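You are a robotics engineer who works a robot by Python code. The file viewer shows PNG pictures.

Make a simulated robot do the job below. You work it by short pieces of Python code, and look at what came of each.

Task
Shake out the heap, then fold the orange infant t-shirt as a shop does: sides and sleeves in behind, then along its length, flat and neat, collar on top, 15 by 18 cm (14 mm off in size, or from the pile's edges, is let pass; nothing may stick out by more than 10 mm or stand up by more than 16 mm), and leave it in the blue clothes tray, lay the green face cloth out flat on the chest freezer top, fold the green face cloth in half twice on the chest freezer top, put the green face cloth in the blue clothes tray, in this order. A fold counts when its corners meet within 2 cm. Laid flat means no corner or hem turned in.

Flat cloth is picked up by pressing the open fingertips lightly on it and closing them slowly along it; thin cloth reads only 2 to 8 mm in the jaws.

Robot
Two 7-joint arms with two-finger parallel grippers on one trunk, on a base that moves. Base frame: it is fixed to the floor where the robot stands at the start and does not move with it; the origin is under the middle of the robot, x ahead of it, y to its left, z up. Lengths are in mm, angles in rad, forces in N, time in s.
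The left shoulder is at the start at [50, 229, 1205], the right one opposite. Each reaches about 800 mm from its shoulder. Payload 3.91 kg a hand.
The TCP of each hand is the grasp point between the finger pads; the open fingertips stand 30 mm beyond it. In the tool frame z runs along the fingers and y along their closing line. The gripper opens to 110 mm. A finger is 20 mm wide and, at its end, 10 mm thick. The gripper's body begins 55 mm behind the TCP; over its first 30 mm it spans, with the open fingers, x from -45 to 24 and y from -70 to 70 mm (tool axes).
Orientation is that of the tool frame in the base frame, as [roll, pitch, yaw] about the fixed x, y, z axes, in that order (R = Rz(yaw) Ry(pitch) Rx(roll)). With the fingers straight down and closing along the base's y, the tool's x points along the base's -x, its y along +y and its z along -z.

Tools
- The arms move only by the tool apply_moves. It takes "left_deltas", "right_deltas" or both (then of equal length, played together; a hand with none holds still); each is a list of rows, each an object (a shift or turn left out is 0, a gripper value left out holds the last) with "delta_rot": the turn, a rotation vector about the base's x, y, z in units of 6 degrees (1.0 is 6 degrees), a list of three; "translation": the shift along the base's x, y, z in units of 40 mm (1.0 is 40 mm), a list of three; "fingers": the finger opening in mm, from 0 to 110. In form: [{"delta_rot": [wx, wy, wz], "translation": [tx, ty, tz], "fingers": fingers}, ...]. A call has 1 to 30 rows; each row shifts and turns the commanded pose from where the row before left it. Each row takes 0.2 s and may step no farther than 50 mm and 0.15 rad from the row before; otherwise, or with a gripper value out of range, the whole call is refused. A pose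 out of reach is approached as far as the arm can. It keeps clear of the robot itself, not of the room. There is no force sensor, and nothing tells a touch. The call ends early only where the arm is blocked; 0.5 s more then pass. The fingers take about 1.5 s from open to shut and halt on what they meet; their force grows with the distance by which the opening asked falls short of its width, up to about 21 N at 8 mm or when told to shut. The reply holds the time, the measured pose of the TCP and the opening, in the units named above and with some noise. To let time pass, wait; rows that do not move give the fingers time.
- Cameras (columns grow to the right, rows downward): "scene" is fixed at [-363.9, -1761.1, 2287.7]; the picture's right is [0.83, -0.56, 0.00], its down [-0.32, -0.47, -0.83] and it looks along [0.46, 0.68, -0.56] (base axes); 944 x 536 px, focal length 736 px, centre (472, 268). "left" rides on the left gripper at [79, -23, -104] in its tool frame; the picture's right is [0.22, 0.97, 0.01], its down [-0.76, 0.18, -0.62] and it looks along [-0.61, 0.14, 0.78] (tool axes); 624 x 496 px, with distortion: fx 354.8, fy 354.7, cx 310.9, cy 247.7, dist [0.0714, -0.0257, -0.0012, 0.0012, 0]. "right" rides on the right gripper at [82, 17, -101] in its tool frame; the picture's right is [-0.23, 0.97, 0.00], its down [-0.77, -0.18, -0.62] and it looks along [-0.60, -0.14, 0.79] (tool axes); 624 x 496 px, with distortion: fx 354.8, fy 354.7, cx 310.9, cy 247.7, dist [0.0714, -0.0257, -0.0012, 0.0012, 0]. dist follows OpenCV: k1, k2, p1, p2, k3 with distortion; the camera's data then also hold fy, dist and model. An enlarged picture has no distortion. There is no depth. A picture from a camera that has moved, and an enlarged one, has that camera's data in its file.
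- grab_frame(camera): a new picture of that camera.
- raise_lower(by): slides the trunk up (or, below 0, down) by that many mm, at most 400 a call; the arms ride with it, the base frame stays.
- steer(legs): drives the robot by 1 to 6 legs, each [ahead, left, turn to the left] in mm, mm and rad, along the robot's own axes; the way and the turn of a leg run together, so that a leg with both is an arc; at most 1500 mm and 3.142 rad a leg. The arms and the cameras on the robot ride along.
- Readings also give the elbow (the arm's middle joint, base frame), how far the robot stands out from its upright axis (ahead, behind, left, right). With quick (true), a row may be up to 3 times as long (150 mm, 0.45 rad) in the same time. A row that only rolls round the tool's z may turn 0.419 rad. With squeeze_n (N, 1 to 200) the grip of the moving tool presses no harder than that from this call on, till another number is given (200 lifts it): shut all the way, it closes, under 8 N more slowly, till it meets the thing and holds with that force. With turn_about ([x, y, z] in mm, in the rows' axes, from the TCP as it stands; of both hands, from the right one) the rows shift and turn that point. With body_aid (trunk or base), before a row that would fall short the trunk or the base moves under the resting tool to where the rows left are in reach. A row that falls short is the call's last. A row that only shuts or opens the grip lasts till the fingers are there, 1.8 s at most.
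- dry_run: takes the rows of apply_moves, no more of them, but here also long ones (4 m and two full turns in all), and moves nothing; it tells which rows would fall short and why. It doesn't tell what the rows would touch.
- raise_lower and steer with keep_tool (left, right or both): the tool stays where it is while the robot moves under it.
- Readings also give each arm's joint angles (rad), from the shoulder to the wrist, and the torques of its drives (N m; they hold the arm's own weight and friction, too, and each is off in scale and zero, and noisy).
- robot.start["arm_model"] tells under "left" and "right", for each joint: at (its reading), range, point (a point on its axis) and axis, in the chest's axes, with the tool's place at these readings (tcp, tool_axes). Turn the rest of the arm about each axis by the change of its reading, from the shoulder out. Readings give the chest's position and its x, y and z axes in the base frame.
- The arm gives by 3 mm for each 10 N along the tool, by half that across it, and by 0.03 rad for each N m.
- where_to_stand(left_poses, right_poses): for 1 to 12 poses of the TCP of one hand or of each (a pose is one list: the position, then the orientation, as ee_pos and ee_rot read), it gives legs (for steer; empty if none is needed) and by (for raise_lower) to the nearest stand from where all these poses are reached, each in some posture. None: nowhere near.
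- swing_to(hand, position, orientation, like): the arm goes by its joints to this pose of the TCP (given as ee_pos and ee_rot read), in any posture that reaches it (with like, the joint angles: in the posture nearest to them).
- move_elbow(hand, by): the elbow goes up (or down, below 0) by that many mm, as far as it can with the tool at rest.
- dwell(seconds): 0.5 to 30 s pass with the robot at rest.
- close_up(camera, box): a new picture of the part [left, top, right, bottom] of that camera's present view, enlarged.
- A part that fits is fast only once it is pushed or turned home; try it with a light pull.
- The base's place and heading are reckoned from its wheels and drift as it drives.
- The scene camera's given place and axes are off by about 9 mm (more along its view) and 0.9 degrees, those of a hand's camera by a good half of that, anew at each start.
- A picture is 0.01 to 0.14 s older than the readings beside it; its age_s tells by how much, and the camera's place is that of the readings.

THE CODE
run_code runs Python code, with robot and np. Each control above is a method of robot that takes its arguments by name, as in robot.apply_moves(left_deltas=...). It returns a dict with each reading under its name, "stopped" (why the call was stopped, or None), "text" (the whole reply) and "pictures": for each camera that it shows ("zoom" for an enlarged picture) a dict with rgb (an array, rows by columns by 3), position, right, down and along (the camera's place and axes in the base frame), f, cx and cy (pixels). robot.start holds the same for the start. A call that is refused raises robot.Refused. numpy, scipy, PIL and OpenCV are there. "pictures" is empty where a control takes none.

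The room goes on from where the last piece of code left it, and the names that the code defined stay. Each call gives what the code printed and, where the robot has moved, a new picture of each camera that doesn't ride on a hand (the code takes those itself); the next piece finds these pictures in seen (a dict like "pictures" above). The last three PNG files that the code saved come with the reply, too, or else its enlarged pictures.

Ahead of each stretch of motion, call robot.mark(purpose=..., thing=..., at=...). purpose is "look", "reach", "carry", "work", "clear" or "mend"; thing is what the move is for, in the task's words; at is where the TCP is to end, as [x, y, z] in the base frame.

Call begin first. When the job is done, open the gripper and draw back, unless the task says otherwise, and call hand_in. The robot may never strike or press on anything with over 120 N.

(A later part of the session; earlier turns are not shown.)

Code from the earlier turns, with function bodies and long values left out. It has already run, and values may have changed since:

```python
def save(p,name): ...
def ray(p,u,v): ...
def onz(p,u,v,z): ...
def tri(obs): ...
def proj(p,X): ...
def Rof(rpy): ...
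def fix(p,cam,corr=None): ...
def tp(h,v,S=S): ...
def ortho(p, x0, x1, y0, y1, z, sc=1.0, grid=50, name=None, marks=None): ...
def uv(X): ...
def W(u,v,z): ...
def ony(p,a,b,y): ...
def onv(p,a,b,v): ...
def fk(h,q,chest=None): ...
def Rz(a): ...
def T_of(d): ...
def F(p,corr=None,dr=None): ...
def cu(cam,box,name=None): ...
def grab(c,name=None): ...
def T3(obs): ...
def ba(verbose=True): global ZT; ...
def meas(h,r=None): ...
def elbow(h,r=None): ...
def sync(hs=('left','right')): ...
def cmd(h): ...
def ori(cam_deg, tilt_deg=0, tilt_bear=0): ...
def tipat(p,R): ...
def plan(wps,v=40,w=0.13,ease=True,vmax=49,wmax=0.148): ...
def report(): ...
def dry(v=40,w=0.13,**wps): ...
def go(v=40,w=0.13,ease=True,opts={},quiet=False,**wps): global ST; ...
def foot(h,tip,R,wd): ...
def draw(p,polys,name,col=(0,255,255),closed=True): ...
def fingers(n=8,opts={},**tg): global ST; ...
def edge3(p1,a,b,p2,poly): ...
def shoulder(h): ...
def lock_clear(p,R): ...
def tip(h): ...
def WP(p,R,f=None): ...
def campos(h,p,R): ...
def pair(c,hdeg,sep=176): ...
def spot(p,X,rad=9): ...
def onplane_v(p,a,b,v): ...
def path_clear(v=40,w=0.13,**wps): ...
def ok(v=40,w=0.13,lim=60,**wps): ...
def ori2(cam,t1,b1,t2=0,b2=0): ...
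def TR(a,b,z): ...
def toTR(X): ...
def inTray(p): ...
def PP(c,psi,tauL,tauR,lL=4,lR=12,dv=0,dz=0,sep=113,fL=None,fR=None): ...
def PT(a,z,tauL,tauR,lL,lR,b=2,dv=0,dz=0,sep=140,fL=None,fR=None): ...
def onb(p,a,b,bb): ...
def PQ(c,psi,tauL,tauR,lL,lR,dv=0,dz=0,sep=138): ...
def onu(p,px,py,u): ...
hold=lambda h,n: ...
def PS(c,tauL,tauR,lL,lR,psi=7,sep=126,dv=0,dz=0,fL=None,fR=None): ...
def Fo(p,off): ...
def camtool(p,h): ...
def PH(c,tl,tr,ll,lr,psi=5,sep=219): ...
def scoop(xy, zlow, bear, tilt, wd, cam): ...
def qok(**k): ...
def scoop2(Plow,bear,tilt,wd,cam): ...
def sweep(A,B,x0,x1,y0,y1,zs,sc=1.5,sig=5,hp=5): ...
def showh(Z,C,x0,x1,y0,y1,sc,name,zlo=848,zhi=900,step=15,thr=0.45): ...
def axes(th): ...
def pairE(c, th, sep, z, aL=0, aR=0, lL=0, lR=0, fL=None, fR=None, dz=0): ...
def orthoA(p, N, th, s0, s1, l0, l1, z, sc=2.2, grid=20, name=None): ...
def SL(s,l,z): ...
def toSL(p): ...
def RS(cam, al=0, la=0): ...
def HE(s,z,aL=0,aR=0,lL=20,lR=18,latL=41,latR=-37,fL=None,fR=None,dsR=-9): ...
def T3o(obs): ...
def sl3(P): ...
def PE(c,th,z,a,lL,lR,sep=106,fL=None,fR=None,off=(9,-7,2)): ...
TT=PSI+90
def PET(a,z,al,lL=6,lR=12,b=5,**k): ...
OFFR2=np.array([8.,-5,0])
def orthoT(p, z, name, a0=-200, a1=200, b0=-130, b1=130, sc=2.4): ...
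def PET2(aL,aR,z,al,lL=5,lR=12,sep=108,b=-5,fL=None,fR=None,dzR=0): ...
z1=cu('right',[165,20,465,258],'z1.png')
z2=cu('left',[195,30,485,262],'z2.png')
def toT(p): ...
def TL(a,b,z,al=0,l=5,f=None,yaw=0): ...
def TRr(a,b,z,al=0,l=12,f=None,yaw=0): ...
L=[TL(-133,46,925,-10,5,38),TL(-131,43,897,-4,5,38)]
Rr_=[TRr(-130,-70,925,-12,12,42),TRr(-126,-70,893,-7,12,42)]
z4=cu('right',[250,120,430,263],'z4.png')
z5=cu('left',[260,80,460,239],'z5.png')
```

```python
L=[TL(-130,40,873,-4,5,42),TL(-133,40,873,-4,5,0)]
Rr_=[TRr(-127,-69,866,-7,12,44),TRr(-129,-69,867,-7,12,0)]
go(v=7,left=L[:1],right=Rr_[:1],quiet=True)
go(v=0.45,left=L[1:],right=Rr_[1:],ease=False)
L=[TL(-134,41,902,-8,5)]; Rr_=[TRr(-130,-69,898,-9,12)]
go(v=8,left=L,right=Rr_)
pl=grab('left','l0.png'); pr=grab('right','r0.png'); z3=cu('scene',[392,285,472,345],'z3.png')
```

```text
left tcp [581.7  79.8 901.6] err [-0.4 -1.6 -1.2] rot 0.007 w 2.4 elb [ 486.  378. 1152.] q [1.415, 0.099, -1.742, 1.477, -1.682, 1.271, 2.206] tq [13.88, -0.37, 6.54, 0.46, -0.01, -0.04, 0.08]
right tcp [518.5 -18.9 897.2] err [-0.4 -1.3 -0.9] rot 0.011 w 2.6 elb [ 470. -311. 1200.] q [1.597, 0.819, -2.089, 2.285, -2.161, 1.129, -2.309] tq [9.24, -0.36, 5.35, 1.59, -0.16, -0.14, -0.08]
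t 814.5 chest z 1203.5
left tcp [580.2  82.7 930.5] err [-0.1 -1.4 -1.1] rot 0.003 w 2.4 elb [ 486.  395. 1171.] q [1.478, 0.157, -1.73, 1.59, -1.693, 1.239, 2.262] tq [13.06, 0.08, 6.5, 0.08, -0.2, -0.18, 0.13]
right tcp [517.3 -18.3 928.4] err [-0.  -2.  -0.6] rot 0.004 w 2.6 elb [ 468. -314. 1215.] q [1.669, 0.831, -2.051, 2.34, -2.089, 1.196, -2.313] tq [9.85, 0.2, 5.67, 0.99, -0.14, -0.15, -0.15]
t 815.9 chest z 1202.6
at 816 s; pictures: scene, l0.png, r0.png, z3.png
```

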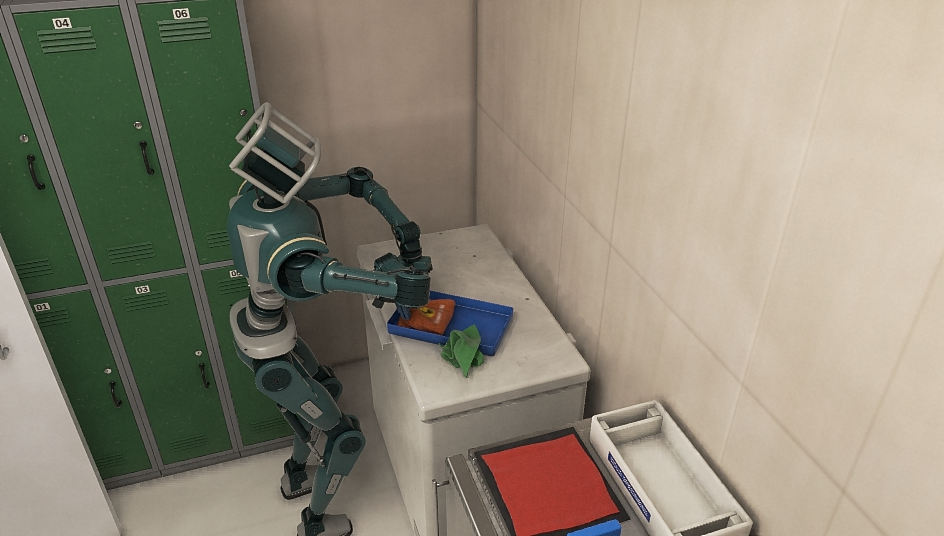

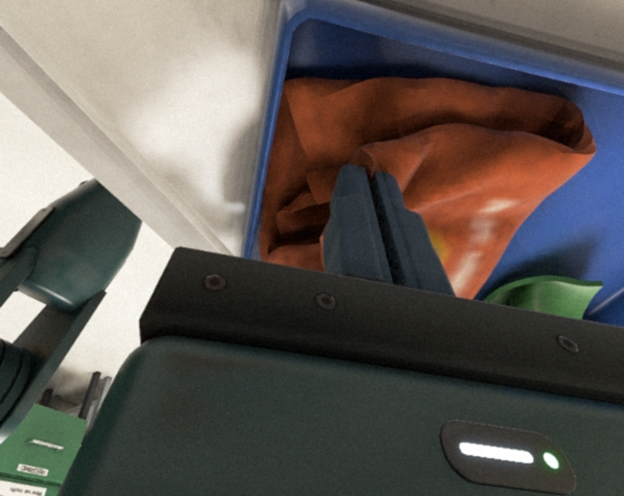

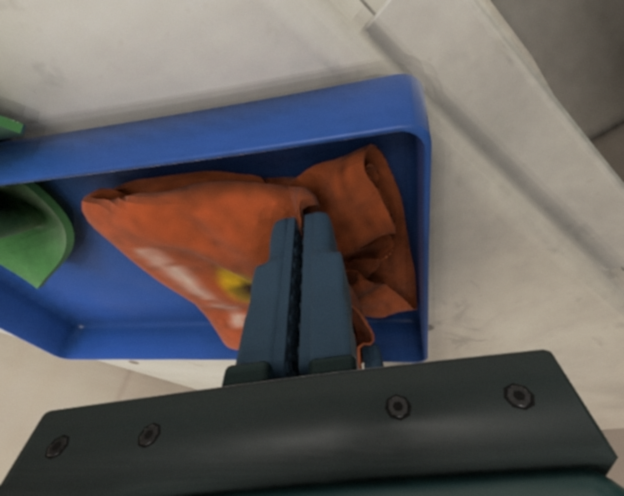

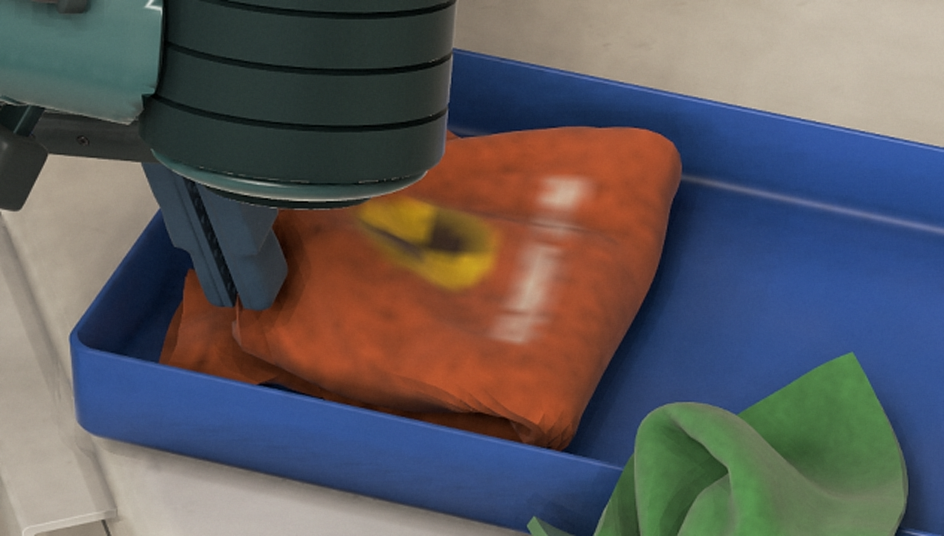

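```python
L=[TL(-140,43,925,-14,5),TL(-156,45,918,-22,5),TL(-165,46,901,-28,5)]
Rr_=[TRr(-132,-68,923,-14,12),TRr(-144,-67,916,-22,12),TRr(-153,-67,899,-28,12)]
if ok(v=7,left=L,right=Rr_):
    robot.mark(purpose='work',thing='orange infant t-shirt',at=W(*L[-1][0]).tolist())
    go(v=7,left=L,right=Rr_)
pl=grab('left','l0.png'); pr=grab('right','r0.png'); z3=cu('scene',[385,280,475,348],'z3.png')
```

```text
locker clearance 87; 11 rows: every row is in reach
left tcp [550.5 112.5 925.8] err [-0.8 -0.8 -1.6] rot 0.003 w 2.4 elb [ 457.  473. 1152.] q [1.408, 0.422, -1.777, 2.0, -2.176, 1.018, 2.552] tq [12.0, -0.85, 6.77, 0.63, -0.29, -0.25, 0.05]
right tcp [493.5   3.8 925.6] err [ 0.1 -1.7 -1.3] rot 0.007 w 2.6 elb [ 520. -220. 1206.] q [1.618, 0.483, -2.121, 2.412, -2.325, 1.592, -1.887] tq [9.52, 0.21, 4.91, 1.5, -0.28, 0.34, -0.1]
t 818.6 chest z 1202.8
at 819 s; pictures: scene, l0.png, r0.png, z3.png
```

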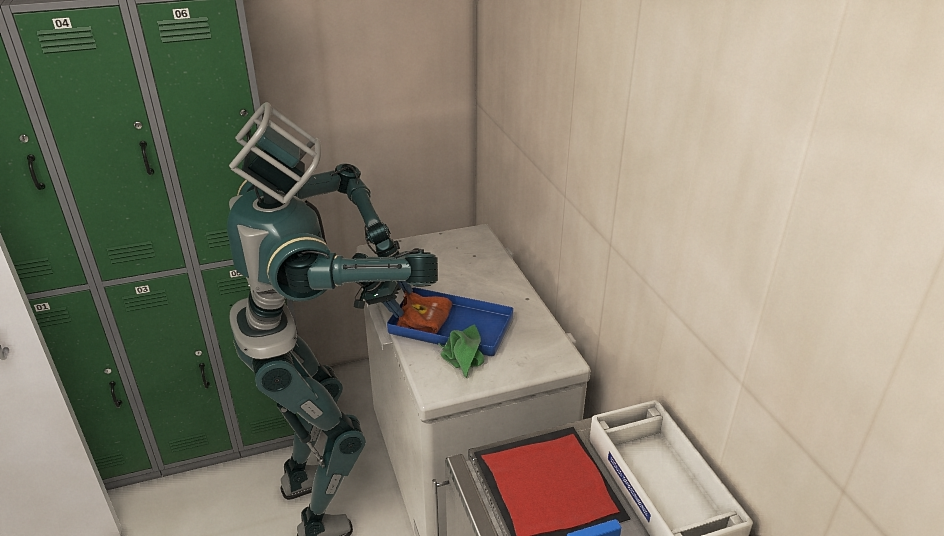

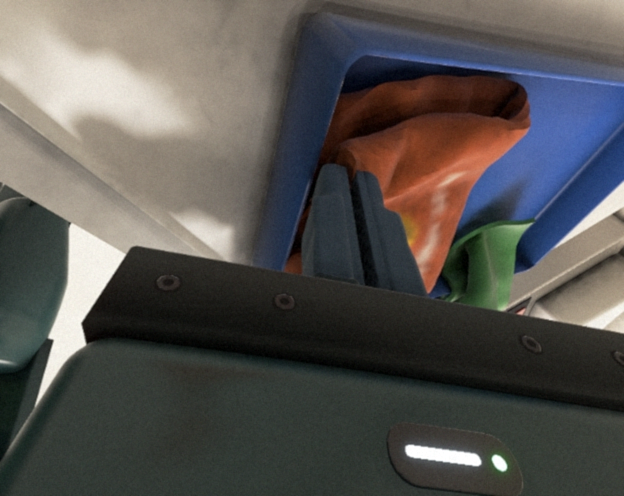

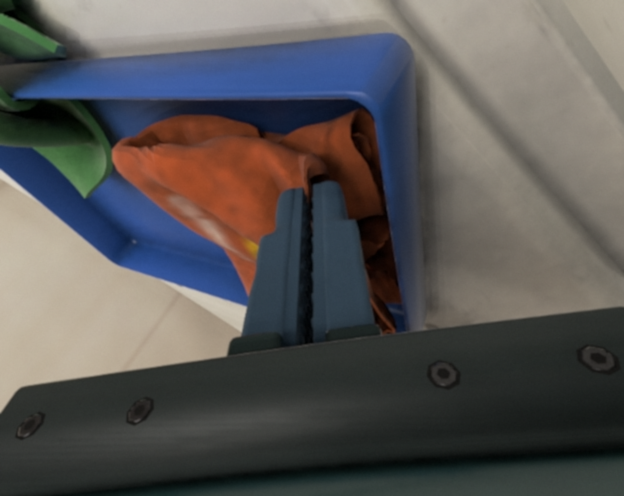

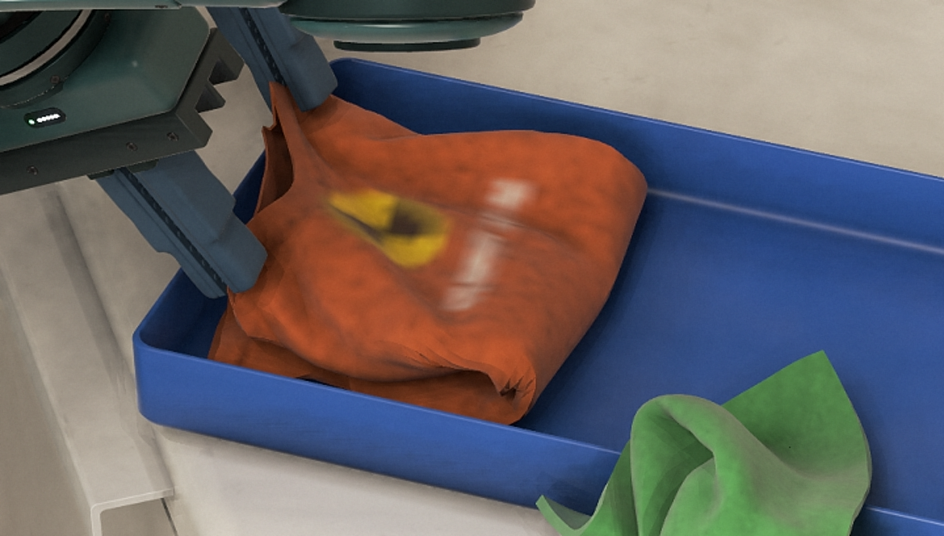

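```python
orthoT(F(z3),868,'o3.png',a0=-230,a1=50,b0=-115,b1=125,sc=3)
for name,obs in dict(farfold=[('s',z3,645,180),('l',pl,529,120)],nearfold=[('s',z3,530,395),('r',pr,112,152)],text=[('s',z3,512,192),('l',pl,452,178)]).items():
    P,e=T3o(obs); print(name,toTR(P).round(0),e)
```

```text
farfold [-26.  68. 880.] [3.3, 3.3]
nearfold [-15. -77. 885.] [1.9, 1.9]
text [-71.  35. 886.] [3.6, 3.6]
at 819 s; pictures: o3.png
```

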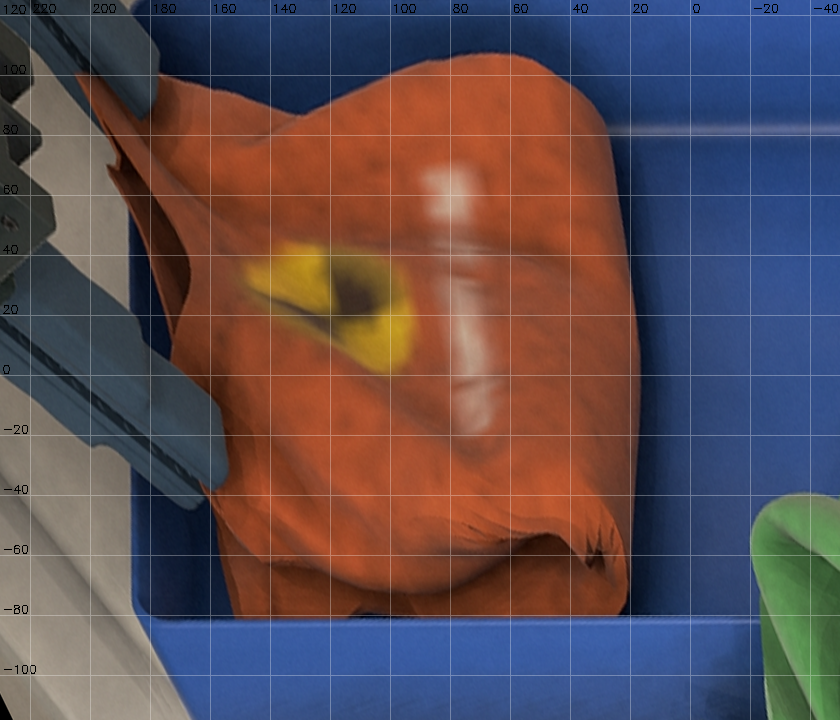

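```python
L=[TL(-167,46,905,-28,5,22),TL(-180,47,925,-24,5,22),TL(-150,46,950,-10,5,50),TL(-100,42,925,0,5,60)]
Rr_=[TRr(-157,-67,902,-28,12,22),TRr(-170,-68,922,-24,12,22),TRr(-142,-66,948,-10,12,50),TRr(-90,-56,925,0,12,60)]
if ok(v=[2,9,16,16],left=L,right=Rr_):
    robot.mark(purpose='reach',thing='orange infant t-shirt',at=W(*L[-1][0]).tolist())
    go(v=[2,9,16,16],left=L,right=Rr_)
pl=grab('left','l0.png'); pr=grab('right','r0.png'); z3=cu('scene',[385,280,475,348],'z3.png')
```

```text
locker clearance 86; 13 rows: every row is in reach
left tcp [609.4  59.8 953.6] err [-1.4 -1.3 -1.3] rot 0.004 w 59.6 elb [ 492.  343. 1182.] q [1.513, -0.016, -1.691, 1.272, -1.518, 1.398, 2.089] tq [14.25, 0.0, 6.33, -0.56, 0.01, 0.01, 0.14]
right tcp [559.6 -35.8 955.4] err [-0.9 -2.  -0.9] rot 0.007 w 59.8 elb [ 442. -341. 1220.] q [1.695, 0.955, -1.937, 2.178, -1.765, 1.124, -2.688] tq [10.54, 0.15, 6.4, 0.54, -0.02, -0.23, -0.08]
t 822.6 chest z 1202.6
at 823 s; pictures: scene, l0.png, r0.png, z3.png
```

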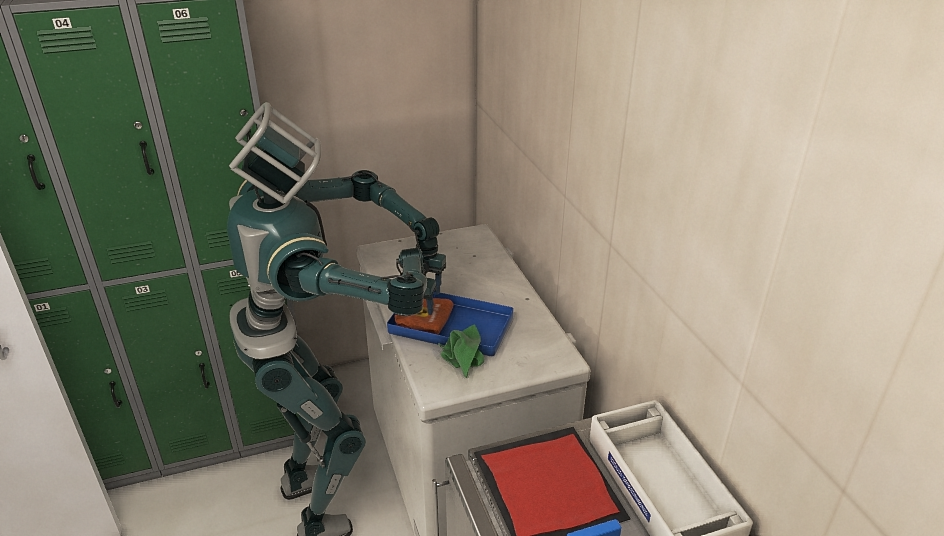

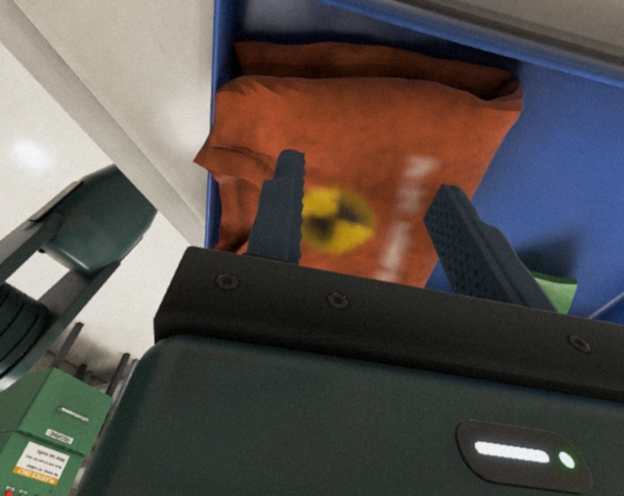

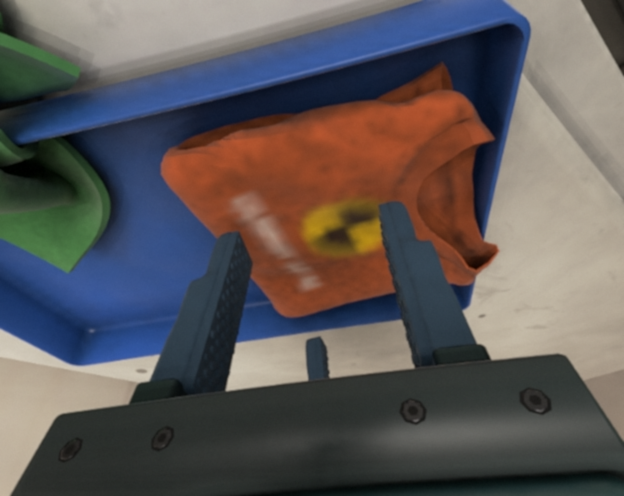

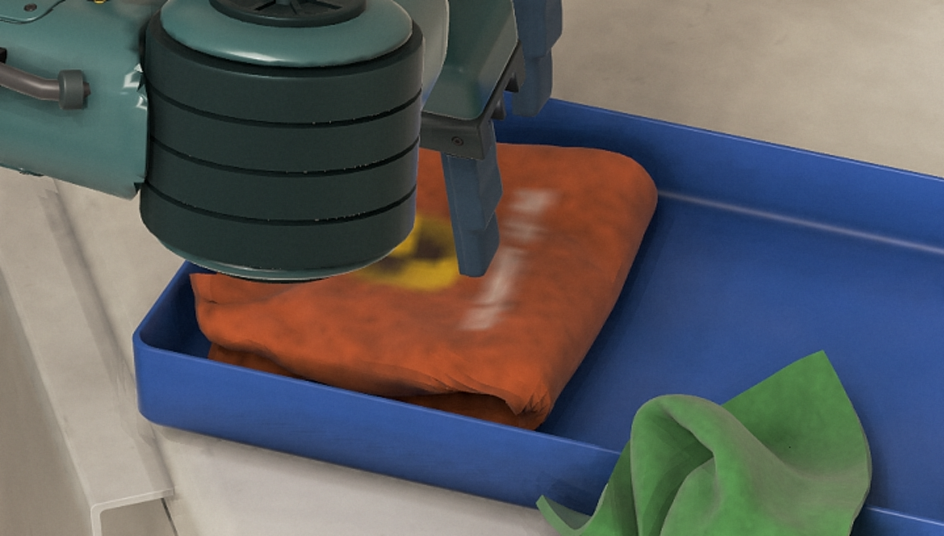

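```python
orthoT(F(pl),878,'o1.png',a0=-220,a1=30,b0=-115,b1=115,sc=3.2); orthoT(Fo(pr,OFFR2),878,'o2.png',a0=-220,a1=30,b0=-115,b1=115,sc=3.2)
print(toTR(F(pl)['position']),toTR(Fo(pr,OFFR2)['position']))
for name,obs in dict(fartab=[('l',pl,194,160),('r',pr,499,250)],neartab=[('s',z3,190,274),('r',pr,494,139)],farfold=[('s',z3,657,190),('l',pl,523,100),('r',pr,285,316)],nearfold=[('s',z3,550,410),('r',pr,161,163)],logo=[('l',pl,335,218),('r',pr,347,229)],nearhem=[('s',z3,208,360),('r',pr,444,63)]).items():
    P,e=T3o(obs); print(name,toTR(P).round(0),e)
```

```text
[-140.48437979  121.09832835 1055.69857011] [-111.02312838 -172.11632082 1030.42608578]
fartab [-185.   15.  895.] [3.2, 3.2]
neartab [-170.  -64.  894.] [4.2, 4.2]
farfold [-30.  79. 875.] [8.3, 3.9, 8.3]
nearfold [-11. -73. 870.] [2.8, 2.8]
logo [-101.  -11.  881.] [1.5, 1.5]
nearhem [-151.  -93.  876.] [5.1, 5.1]
at 823 s; pictures: o1.png, o2.png
```

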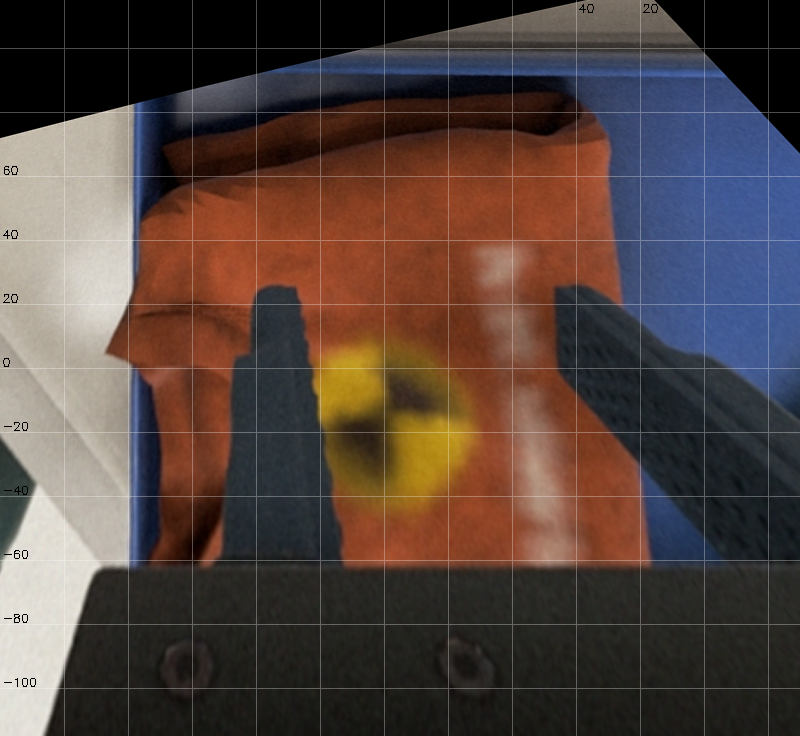

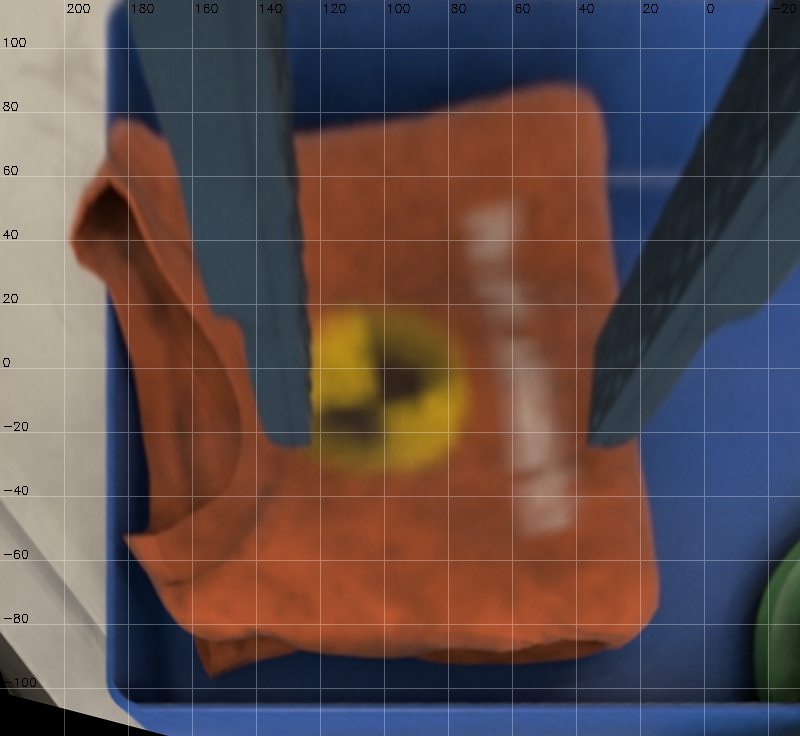

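```python
L=[TL(-92,42,890,0,5,60),TL(-92,42,863,0,5,60),TL(-70,41,863,0,5,60,yaw=-2)]
Rr_=[TRr(-81,-56,890,0,12,60),TRr(-81,-56,865,0,12,60),TRr(-64,-57,865,0,12,60,yaw=-2)]
if ok(v=[12,7,6],left=L,right=Rr_):
    robot.mark(purpose='work',thing='orange infant t-shirt',at=W(*TR(-45,40,890)).tolist())
    go(v=[12,7,6],left=L,right=Rr_)
pl=grab('left','l0.png'); pr=grab('right','r0.png'); z3=cu('scene',[385,280,475,348],'z3.png')
```

```text
locker clearance 112; 12 rows: every row is in reach
left tcp [632.7  41.1 892. ] err [-1.1 -0.7 -0.9] rot 0.007 w 59.4 elb [ 485.  300. 1146.] q [1.395, -0.15, -1.74, 0.991, -1.557, 1.328, 1.922] tq [13.11, -1.29, 4.9, -0.27, -0.22, -0.19, 0.12]
right tcp [578.9 -50.8 897.2] err [-1.4  0.   0.9] rot 0.011 w 59.8 elb [ 447. -338. 1197.] q [1.587, 0.937, -2.009, 2.053, -1.862, 1.0, -2.717] tq [9.49, 0.53, 5.31, 0.21, -0.08, -0.16, -0.09]
t 825.4 chest z 1202.4
at 825 s; pictures: scene, l0.png, r0.png, z3.png
```

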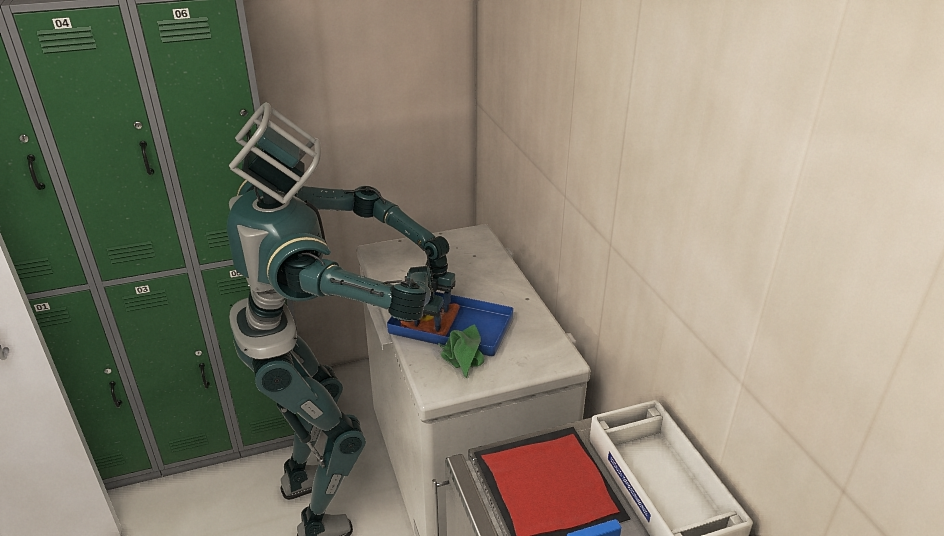

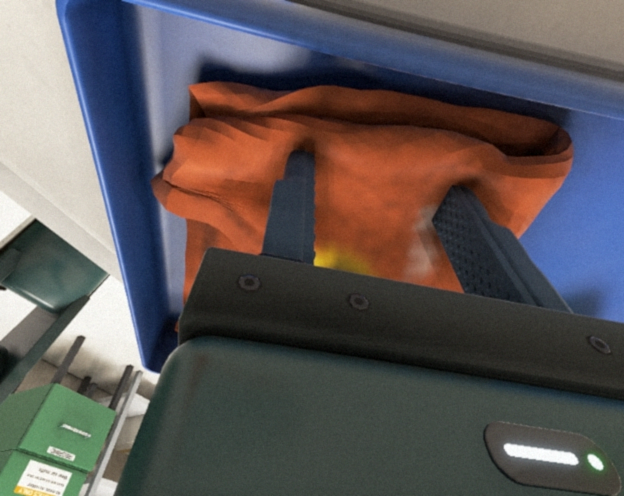

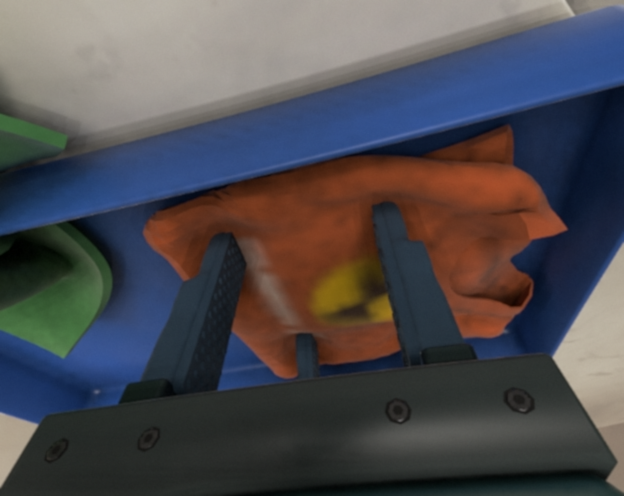

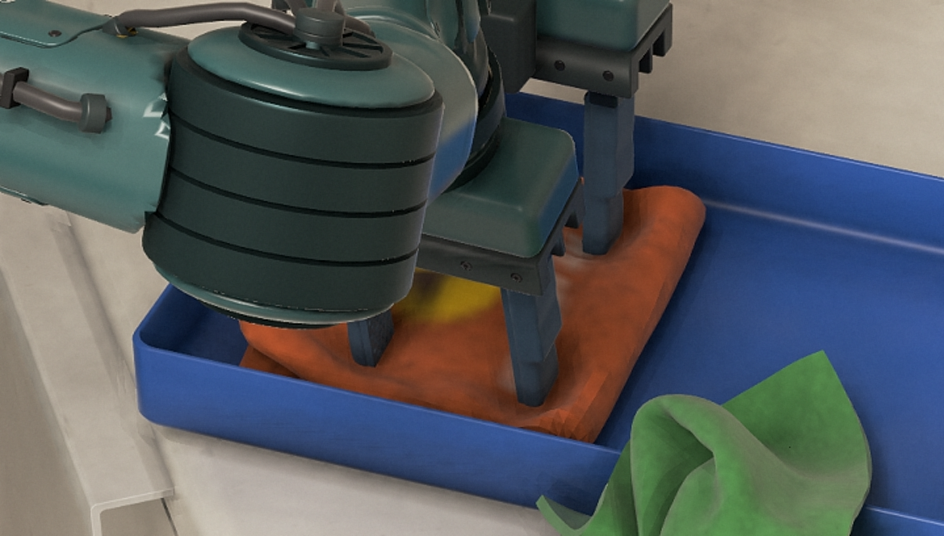

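```python
L=[TL(-49,38,863,0,5,60,yaw=-5),TL(-49,38,885,0,5,60,yaw=-5),TL(-75,42,940,0,5,50,yaw=-3)]
Rr_=[TRr(-51,-59,865,0,12,60,yaw=-5),TRr(-51,-59,887,0,12,60,yaw=-5),TRr(-75,-64,940,0,12,50,yaw=-3)]
if ok(v=[6,8,18],left=L,right=Rr_): go(v=[6,8,18],left=L,right=Rr_)
pl=grab('left','l0.png'); pr=grab('right','r0.png'); z3=cu('scene',[385,280,475,348],'z3.png')
```

```text
locker clearance 114; 11 rows: every row is in reach
left tcp [629.6  45.2 968.5] err [-0.9 -0.4 -1.4] rot 0.004 w 50.6 elb [ 492.  319. 1190.] q [1.534, -0.093, -1.679, 1.124, -1.48, 1.421, 1.963] tq [15.05, 0.15, 5.78, -0.7, -0.02, -0.02, 0.09]
right tcp [566.5 -51.  970.8] err [-0.7 -1.6 -0.5] rot 0.004 w 49.7 elb [ 431. -351. 1230.] q [1.758, 0.998, -1.958, 2.166, -1.696, 1.133, -2.712] tq [9.63, -1.09, 6.27, -0.17, 0.03, -0.25, -0.16]
t 828.4 chest z 1203.6
at 828 s; pictures: scene, l0.png, r0.png, z3.png
```

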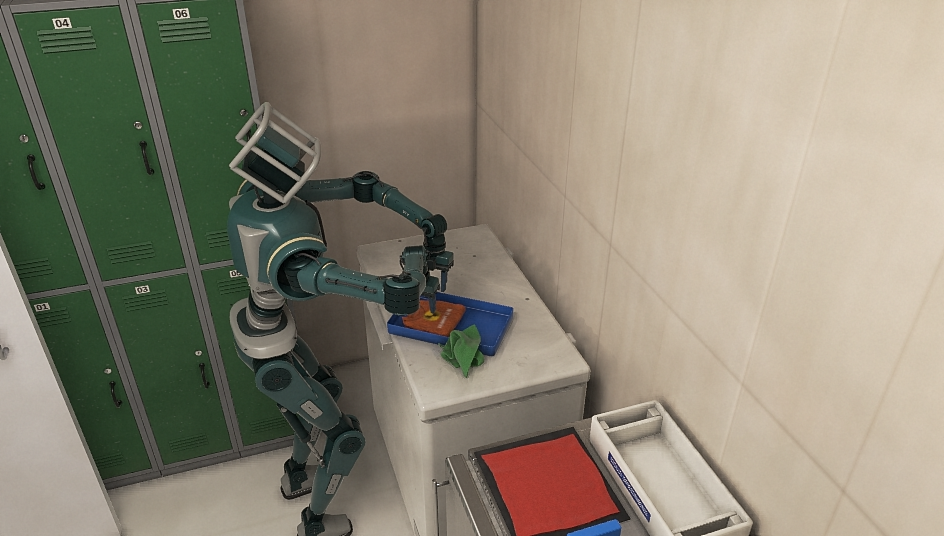

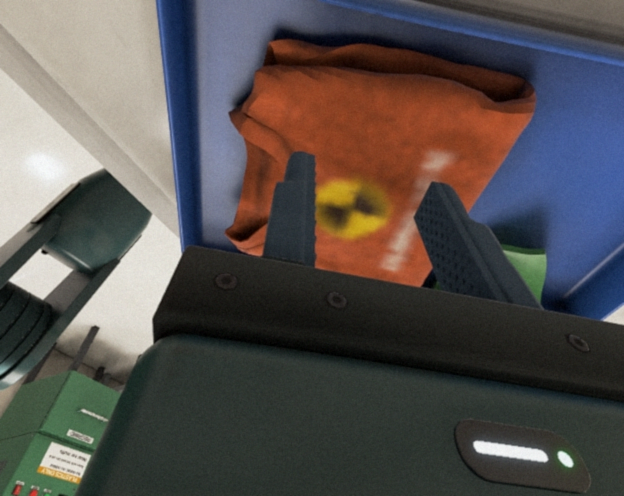

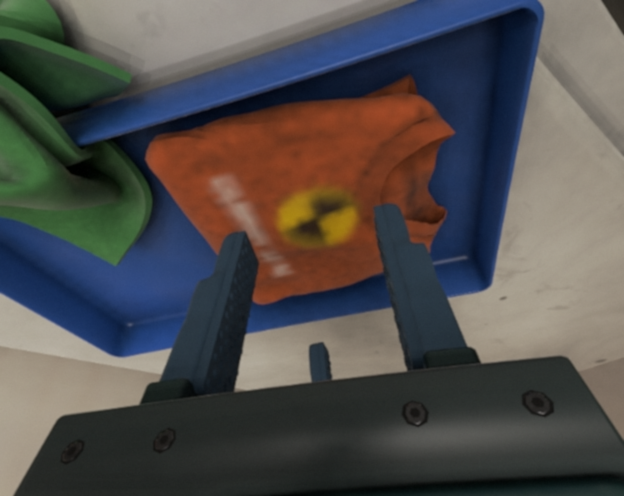

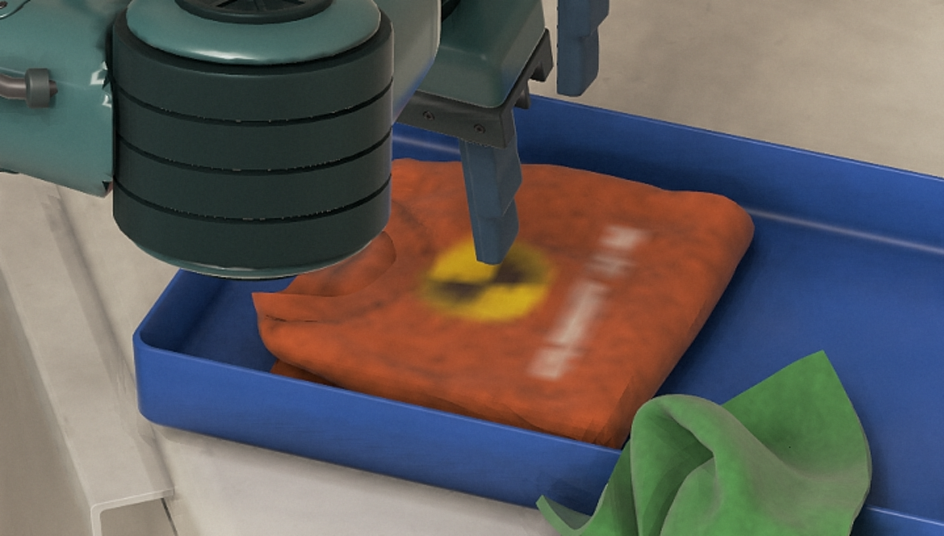

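```python
z1=cu('right',[130,50,480,328],'z1.png'); z2=cu('left',[215,20,555,290],'z2.png')
orthoT(F(z2),872,'o1.png',a0=-190,a1=60,b0=-115,b1=115,sc=3.2); orthoT(Fo(z1,OFFR2),872,'o2.png',a0=-190,a1=60,b0=-115,b1=115,sc=3.2);orthoT(F(z3),872,'o3.png',a0=-190,a1=60,b0=-115,b1=115,sc=3.2)
print(toTR(F(pl)['position']),toTR(Fo(pr,OFFR2)['position']))
for name,obs in dict(fartab=[('l',pl,229,113),('r',pr,446,212)],neartab=[('s',z3,252,293),('r',pr,455,132),('l',pl,225,232)],farfold=[('s',z3,753,230),('l',pl,536,98)],nearfold=[('s',z3,628,440),('r',pr,146,155)],logo=[('l',pl,352,207),('r',pr,318,216),('s',z3,487,279)],nearhem=[('s',z3,271,372),('r',pr,411,76)]).items():
    P,e=T3o(obs); print(name,toTR(P).round(0),e)
```

```text
[-111.89045895  124.2138172  1070.01097786] [-100.24473856 -178.50628847 1046.06980811]
fartab [-152.   26.  859.] [2.4, 2.4]
neartab [-149.  -53.  879.] [4.1, 4.8, 0.9]
farfold [ 20.  69. 866.] [3.2, 3.2]
nearfold [ 21. -78. 865.] [5.7, 5.7]
logo [-64. -13. 877.] [1.1, 4.6, 4.7]
nearhem [-130.  -82.  866.] [5.5, 5.5]
at 828 s; pictures: o1.png, o2.png, o3.png
```

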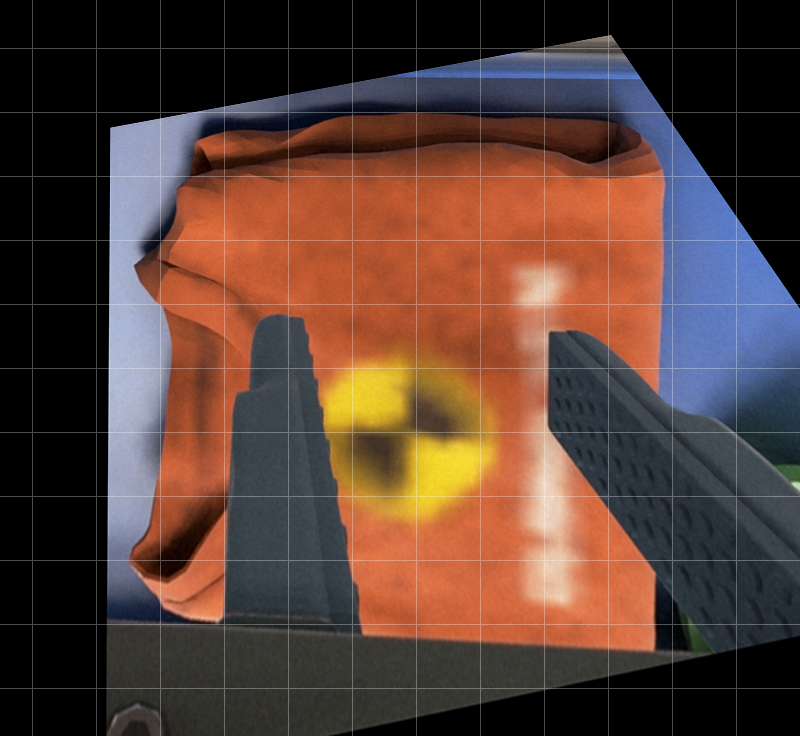

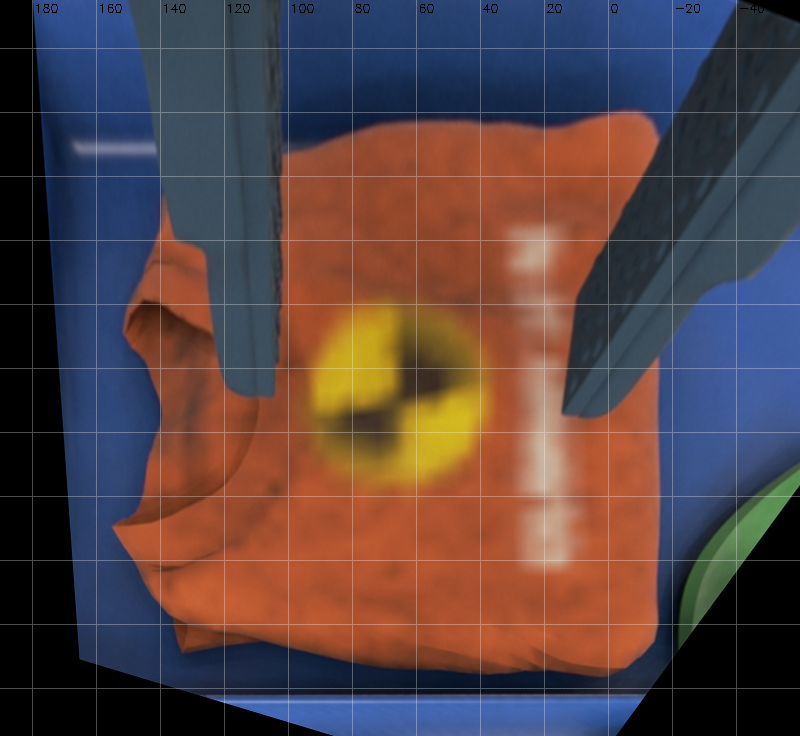

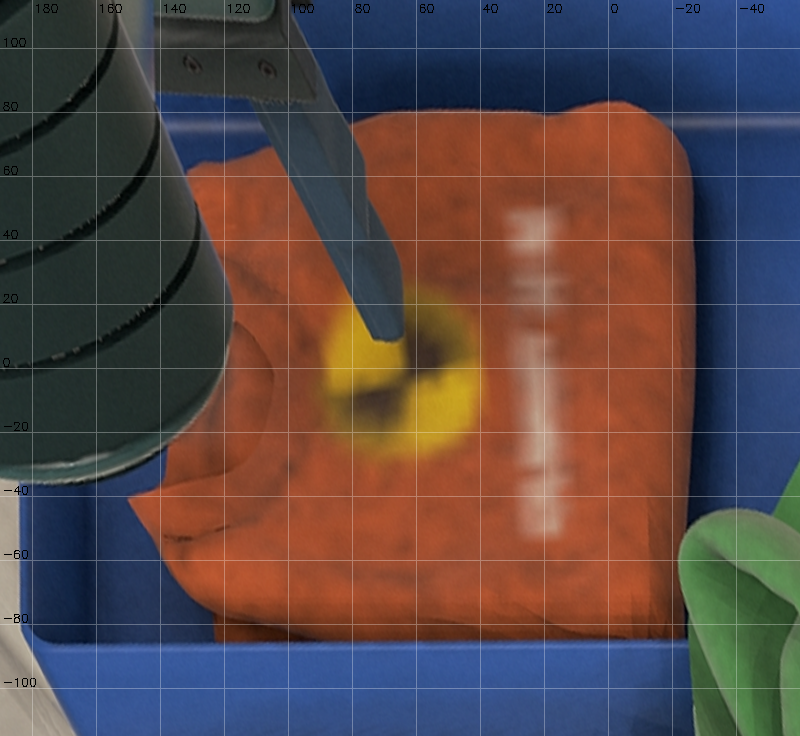

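```python
L=[TL(-130,44,900,-11,5,42),TL(-132,44,865,-13,5,42)]
Rr_=[TRr(-132,-67,900,-11,12,44),TRr(-135,-67,866,-13,12,44)]
if ok(v=[16,8],left=L,right=Rr_):
    robot.mark(purpose='mend',thing='orange infant t-shirt',at=W(*L[-1][0]).tolist())
    go(v=[16,8],left=L,right=Rr_)
pl=grab('left','l0.png'); pr=grab('right','r0.png')
```

```text
locker clearance 102; 11 rows: every row is in reach
left tcp [580.7  85.5 892.9] err [-1.1 -1.3 -1.2] rot 0.005 w 41.6 elb [ 481.  405. 1155.] q [1.426, 0.187, -1.805, 1.618, -1.817, 1.096, 2.302] tq [12.69, -0.91, 6.26, 0.21, -0.15, -0.1, 0.07]
right tcp [512.2 -11.9 895.8] err [-0.9 -1.5 -0.8] rot 0.004 w 43.8 elb [ 483. -292. 1191.] q [1.559, 0.745, -2.082, 2.32, -2.276, 1.257, -2.185] tq [9.78, 0.09, 5.27, 1.53, -0.28, -0.03, -0.08]
t 830.9 chest z 1203.6
at 831 s; pictures: scene, l0.png, r0.png
```

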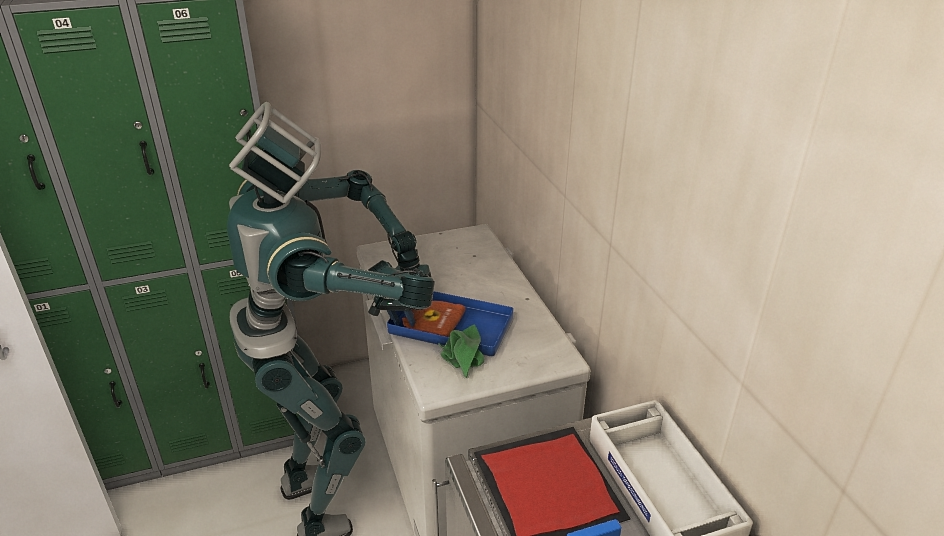

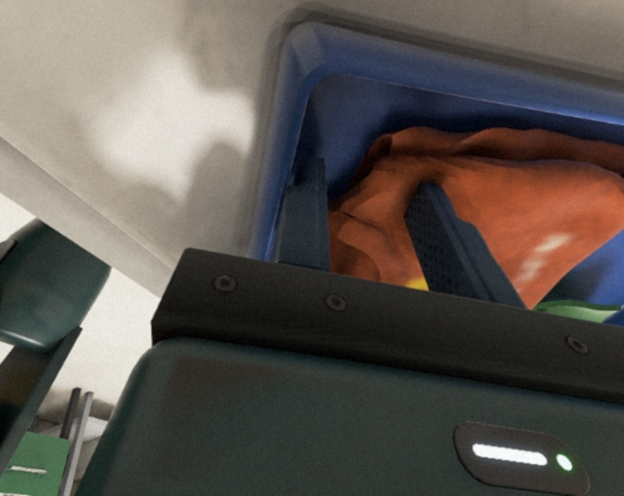

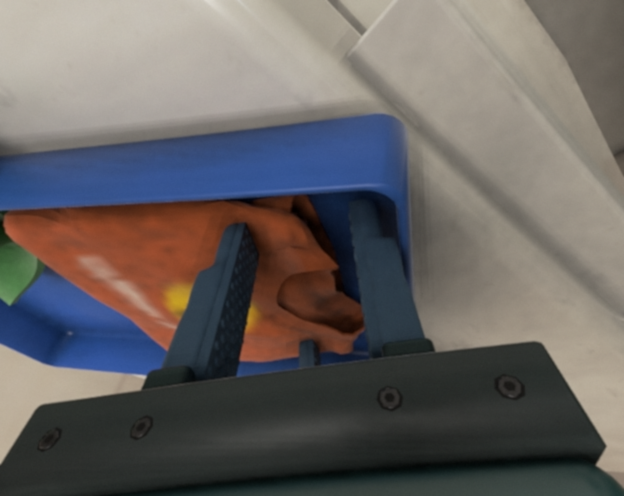

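```python
L=[TL(-134,44,865,-13,5,0)]; Rr_=[TRr(-137,-67,867,-13,12,0)]
go(v=0.33,left=L,right=Rr_,ease=False)
L=[TL(-128,44,905,-13,5)]; Rr_=[TRr(-131,-67,905,-13,12)]
go(v=9,left=L,right=Rr_)
pl=grab('left','l0.png'); pr=grab('right','r0.png'); z3=cu('scene',[385,280,475,348],'z3.png')
```

```text
left tcp [579.6  85.8 892.7] err [-0.5 -2.1 -1.4] rot 0.005 w 2.2 elb [ 481.  405. 1155.] q [1.426, 0.188, -1.805, 1.625, -1.819, 1.096, 2.306] tq [13.01, -0.41, 6.54, 0.23, -0.13, -0.13, 0.1]
right tcp [510.6 -10.6 896.5] err [-0.9 -1.4 -1.1] rot 0.009 w 2.9 elb [ 485. -290. 1191.] q [1.557, 0.738, -2.08, 2.325, -2.278, 1.265, -2.176] tq [9.85, 0.37, 5.13, 1.63, -0.14, -0.13, -0.13]
t 838.5 chest z 1203.6
left tcp [583.5  82.6 931.9] err [-1.4 -1.6 -2.2] rot 0.005 w 2.2 elb [ 484.  407. 1174.] q [1.487, 0.192, -1.749, 1.644, -1.754, 1.161, 2.297] tq [13.37, 0.28, 6.67, -0.17, -0.2, -0.21, 0.08]
right tcp [515.3 -14.4 934.3] err [-1.  -1.5 -1.3] rot 0.008 w 2.6 elb [ 478. -302. 1213.] q [1.649, 0.784, -2.026, 2.37, -2.15, 1.293, -2.232] tq [9.7, 0.19, 5.48, 1.15, -0.27, -0.06, -0.08]
t 840.2 chest z 1203.6
at 840 s; pictures: scene, l0.png, r0.png, z3.png
```

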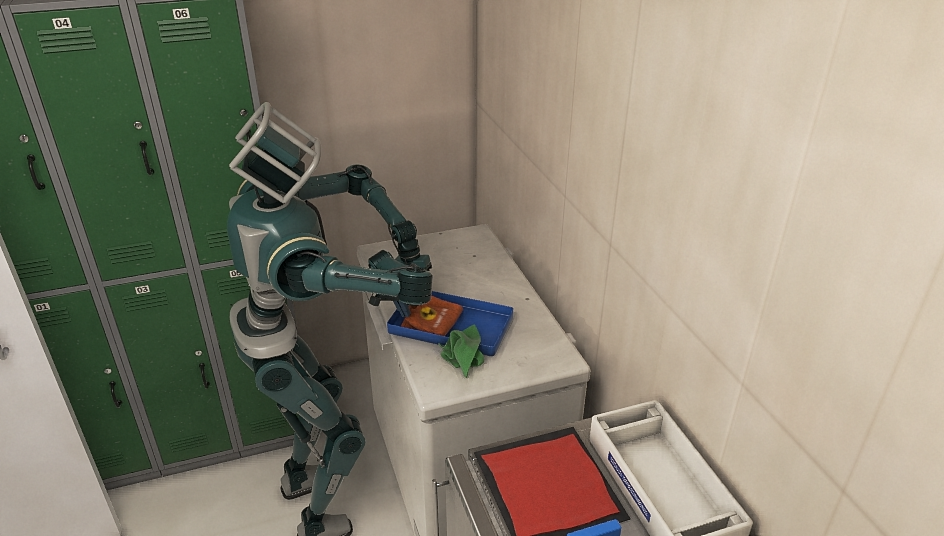

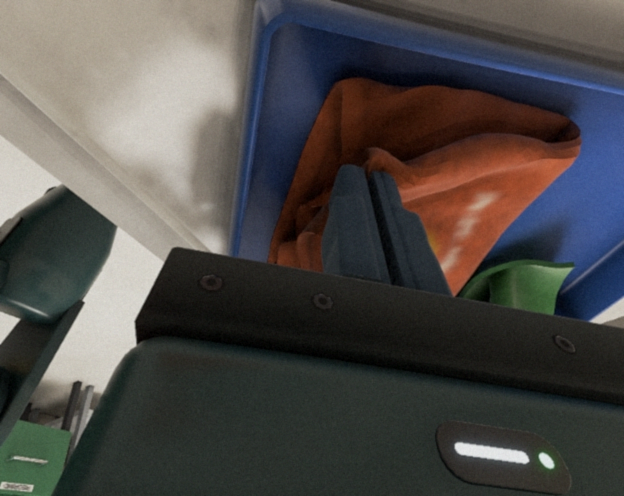

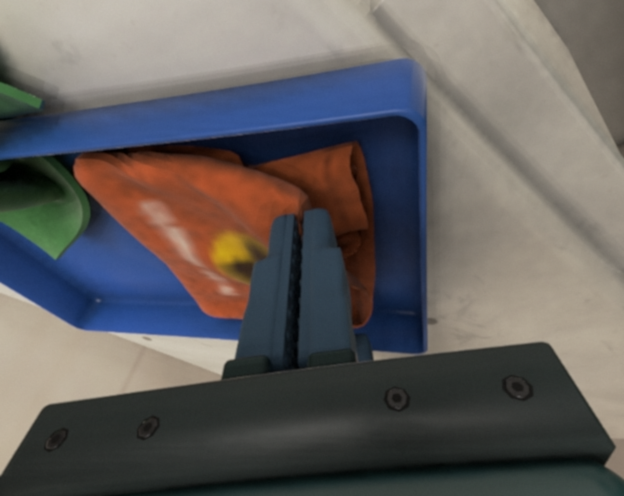

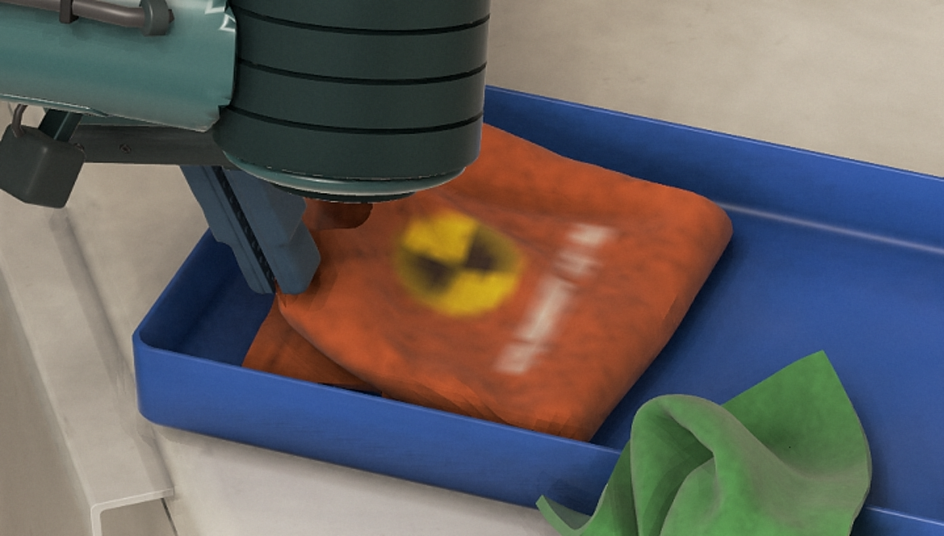

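```python
L=[TL(-122,45,940,-10,5),TL(-122,45,962,-10,5)]; Rr_=[TRr(-123,-66,940,-10,12),TRr(-123,-66,962,-10,12)]
robot.mark(purpose='work',thing='orange infant t-shirt',at=W(*TR(-160,45,925)).tolist())
go(v=9,left=L,right=Rr_)
pl=grab('left','l0.png'); pr=grab('right','r0.png'); z3=cu('scene',[385,280,475,348],'z3.png')
```

```text
left tcp [590.2  78.8 989.6] err [-1.2 -1.6 -1.8] rot 0.005 w 2.2 elb [ 487.  398. 1204.] q [1.578, 0.166, -1.665, 1.604, -1.614, 1.29, 2.251] tq [14.07, -0.34, 7.17, -0.94, -0.04, -0.09, 0.01]
right tcp [523.1 -19.8 992.2] err [-1.2 -1.8 -0.7] rot 0.007 w 2.6 elb [ 457. -323. 1242.] q [1.785, 0.873, -1.92, 2.386, -1.894, 1.304, -2.384] tq [9.59, -0.36, 5.73, -0.05, -0.17, -0.08, -0.14]
t 842.1 chest z 1203.6
at 842 s; pictures: scene, l0.png, r0.png, z3.png
```

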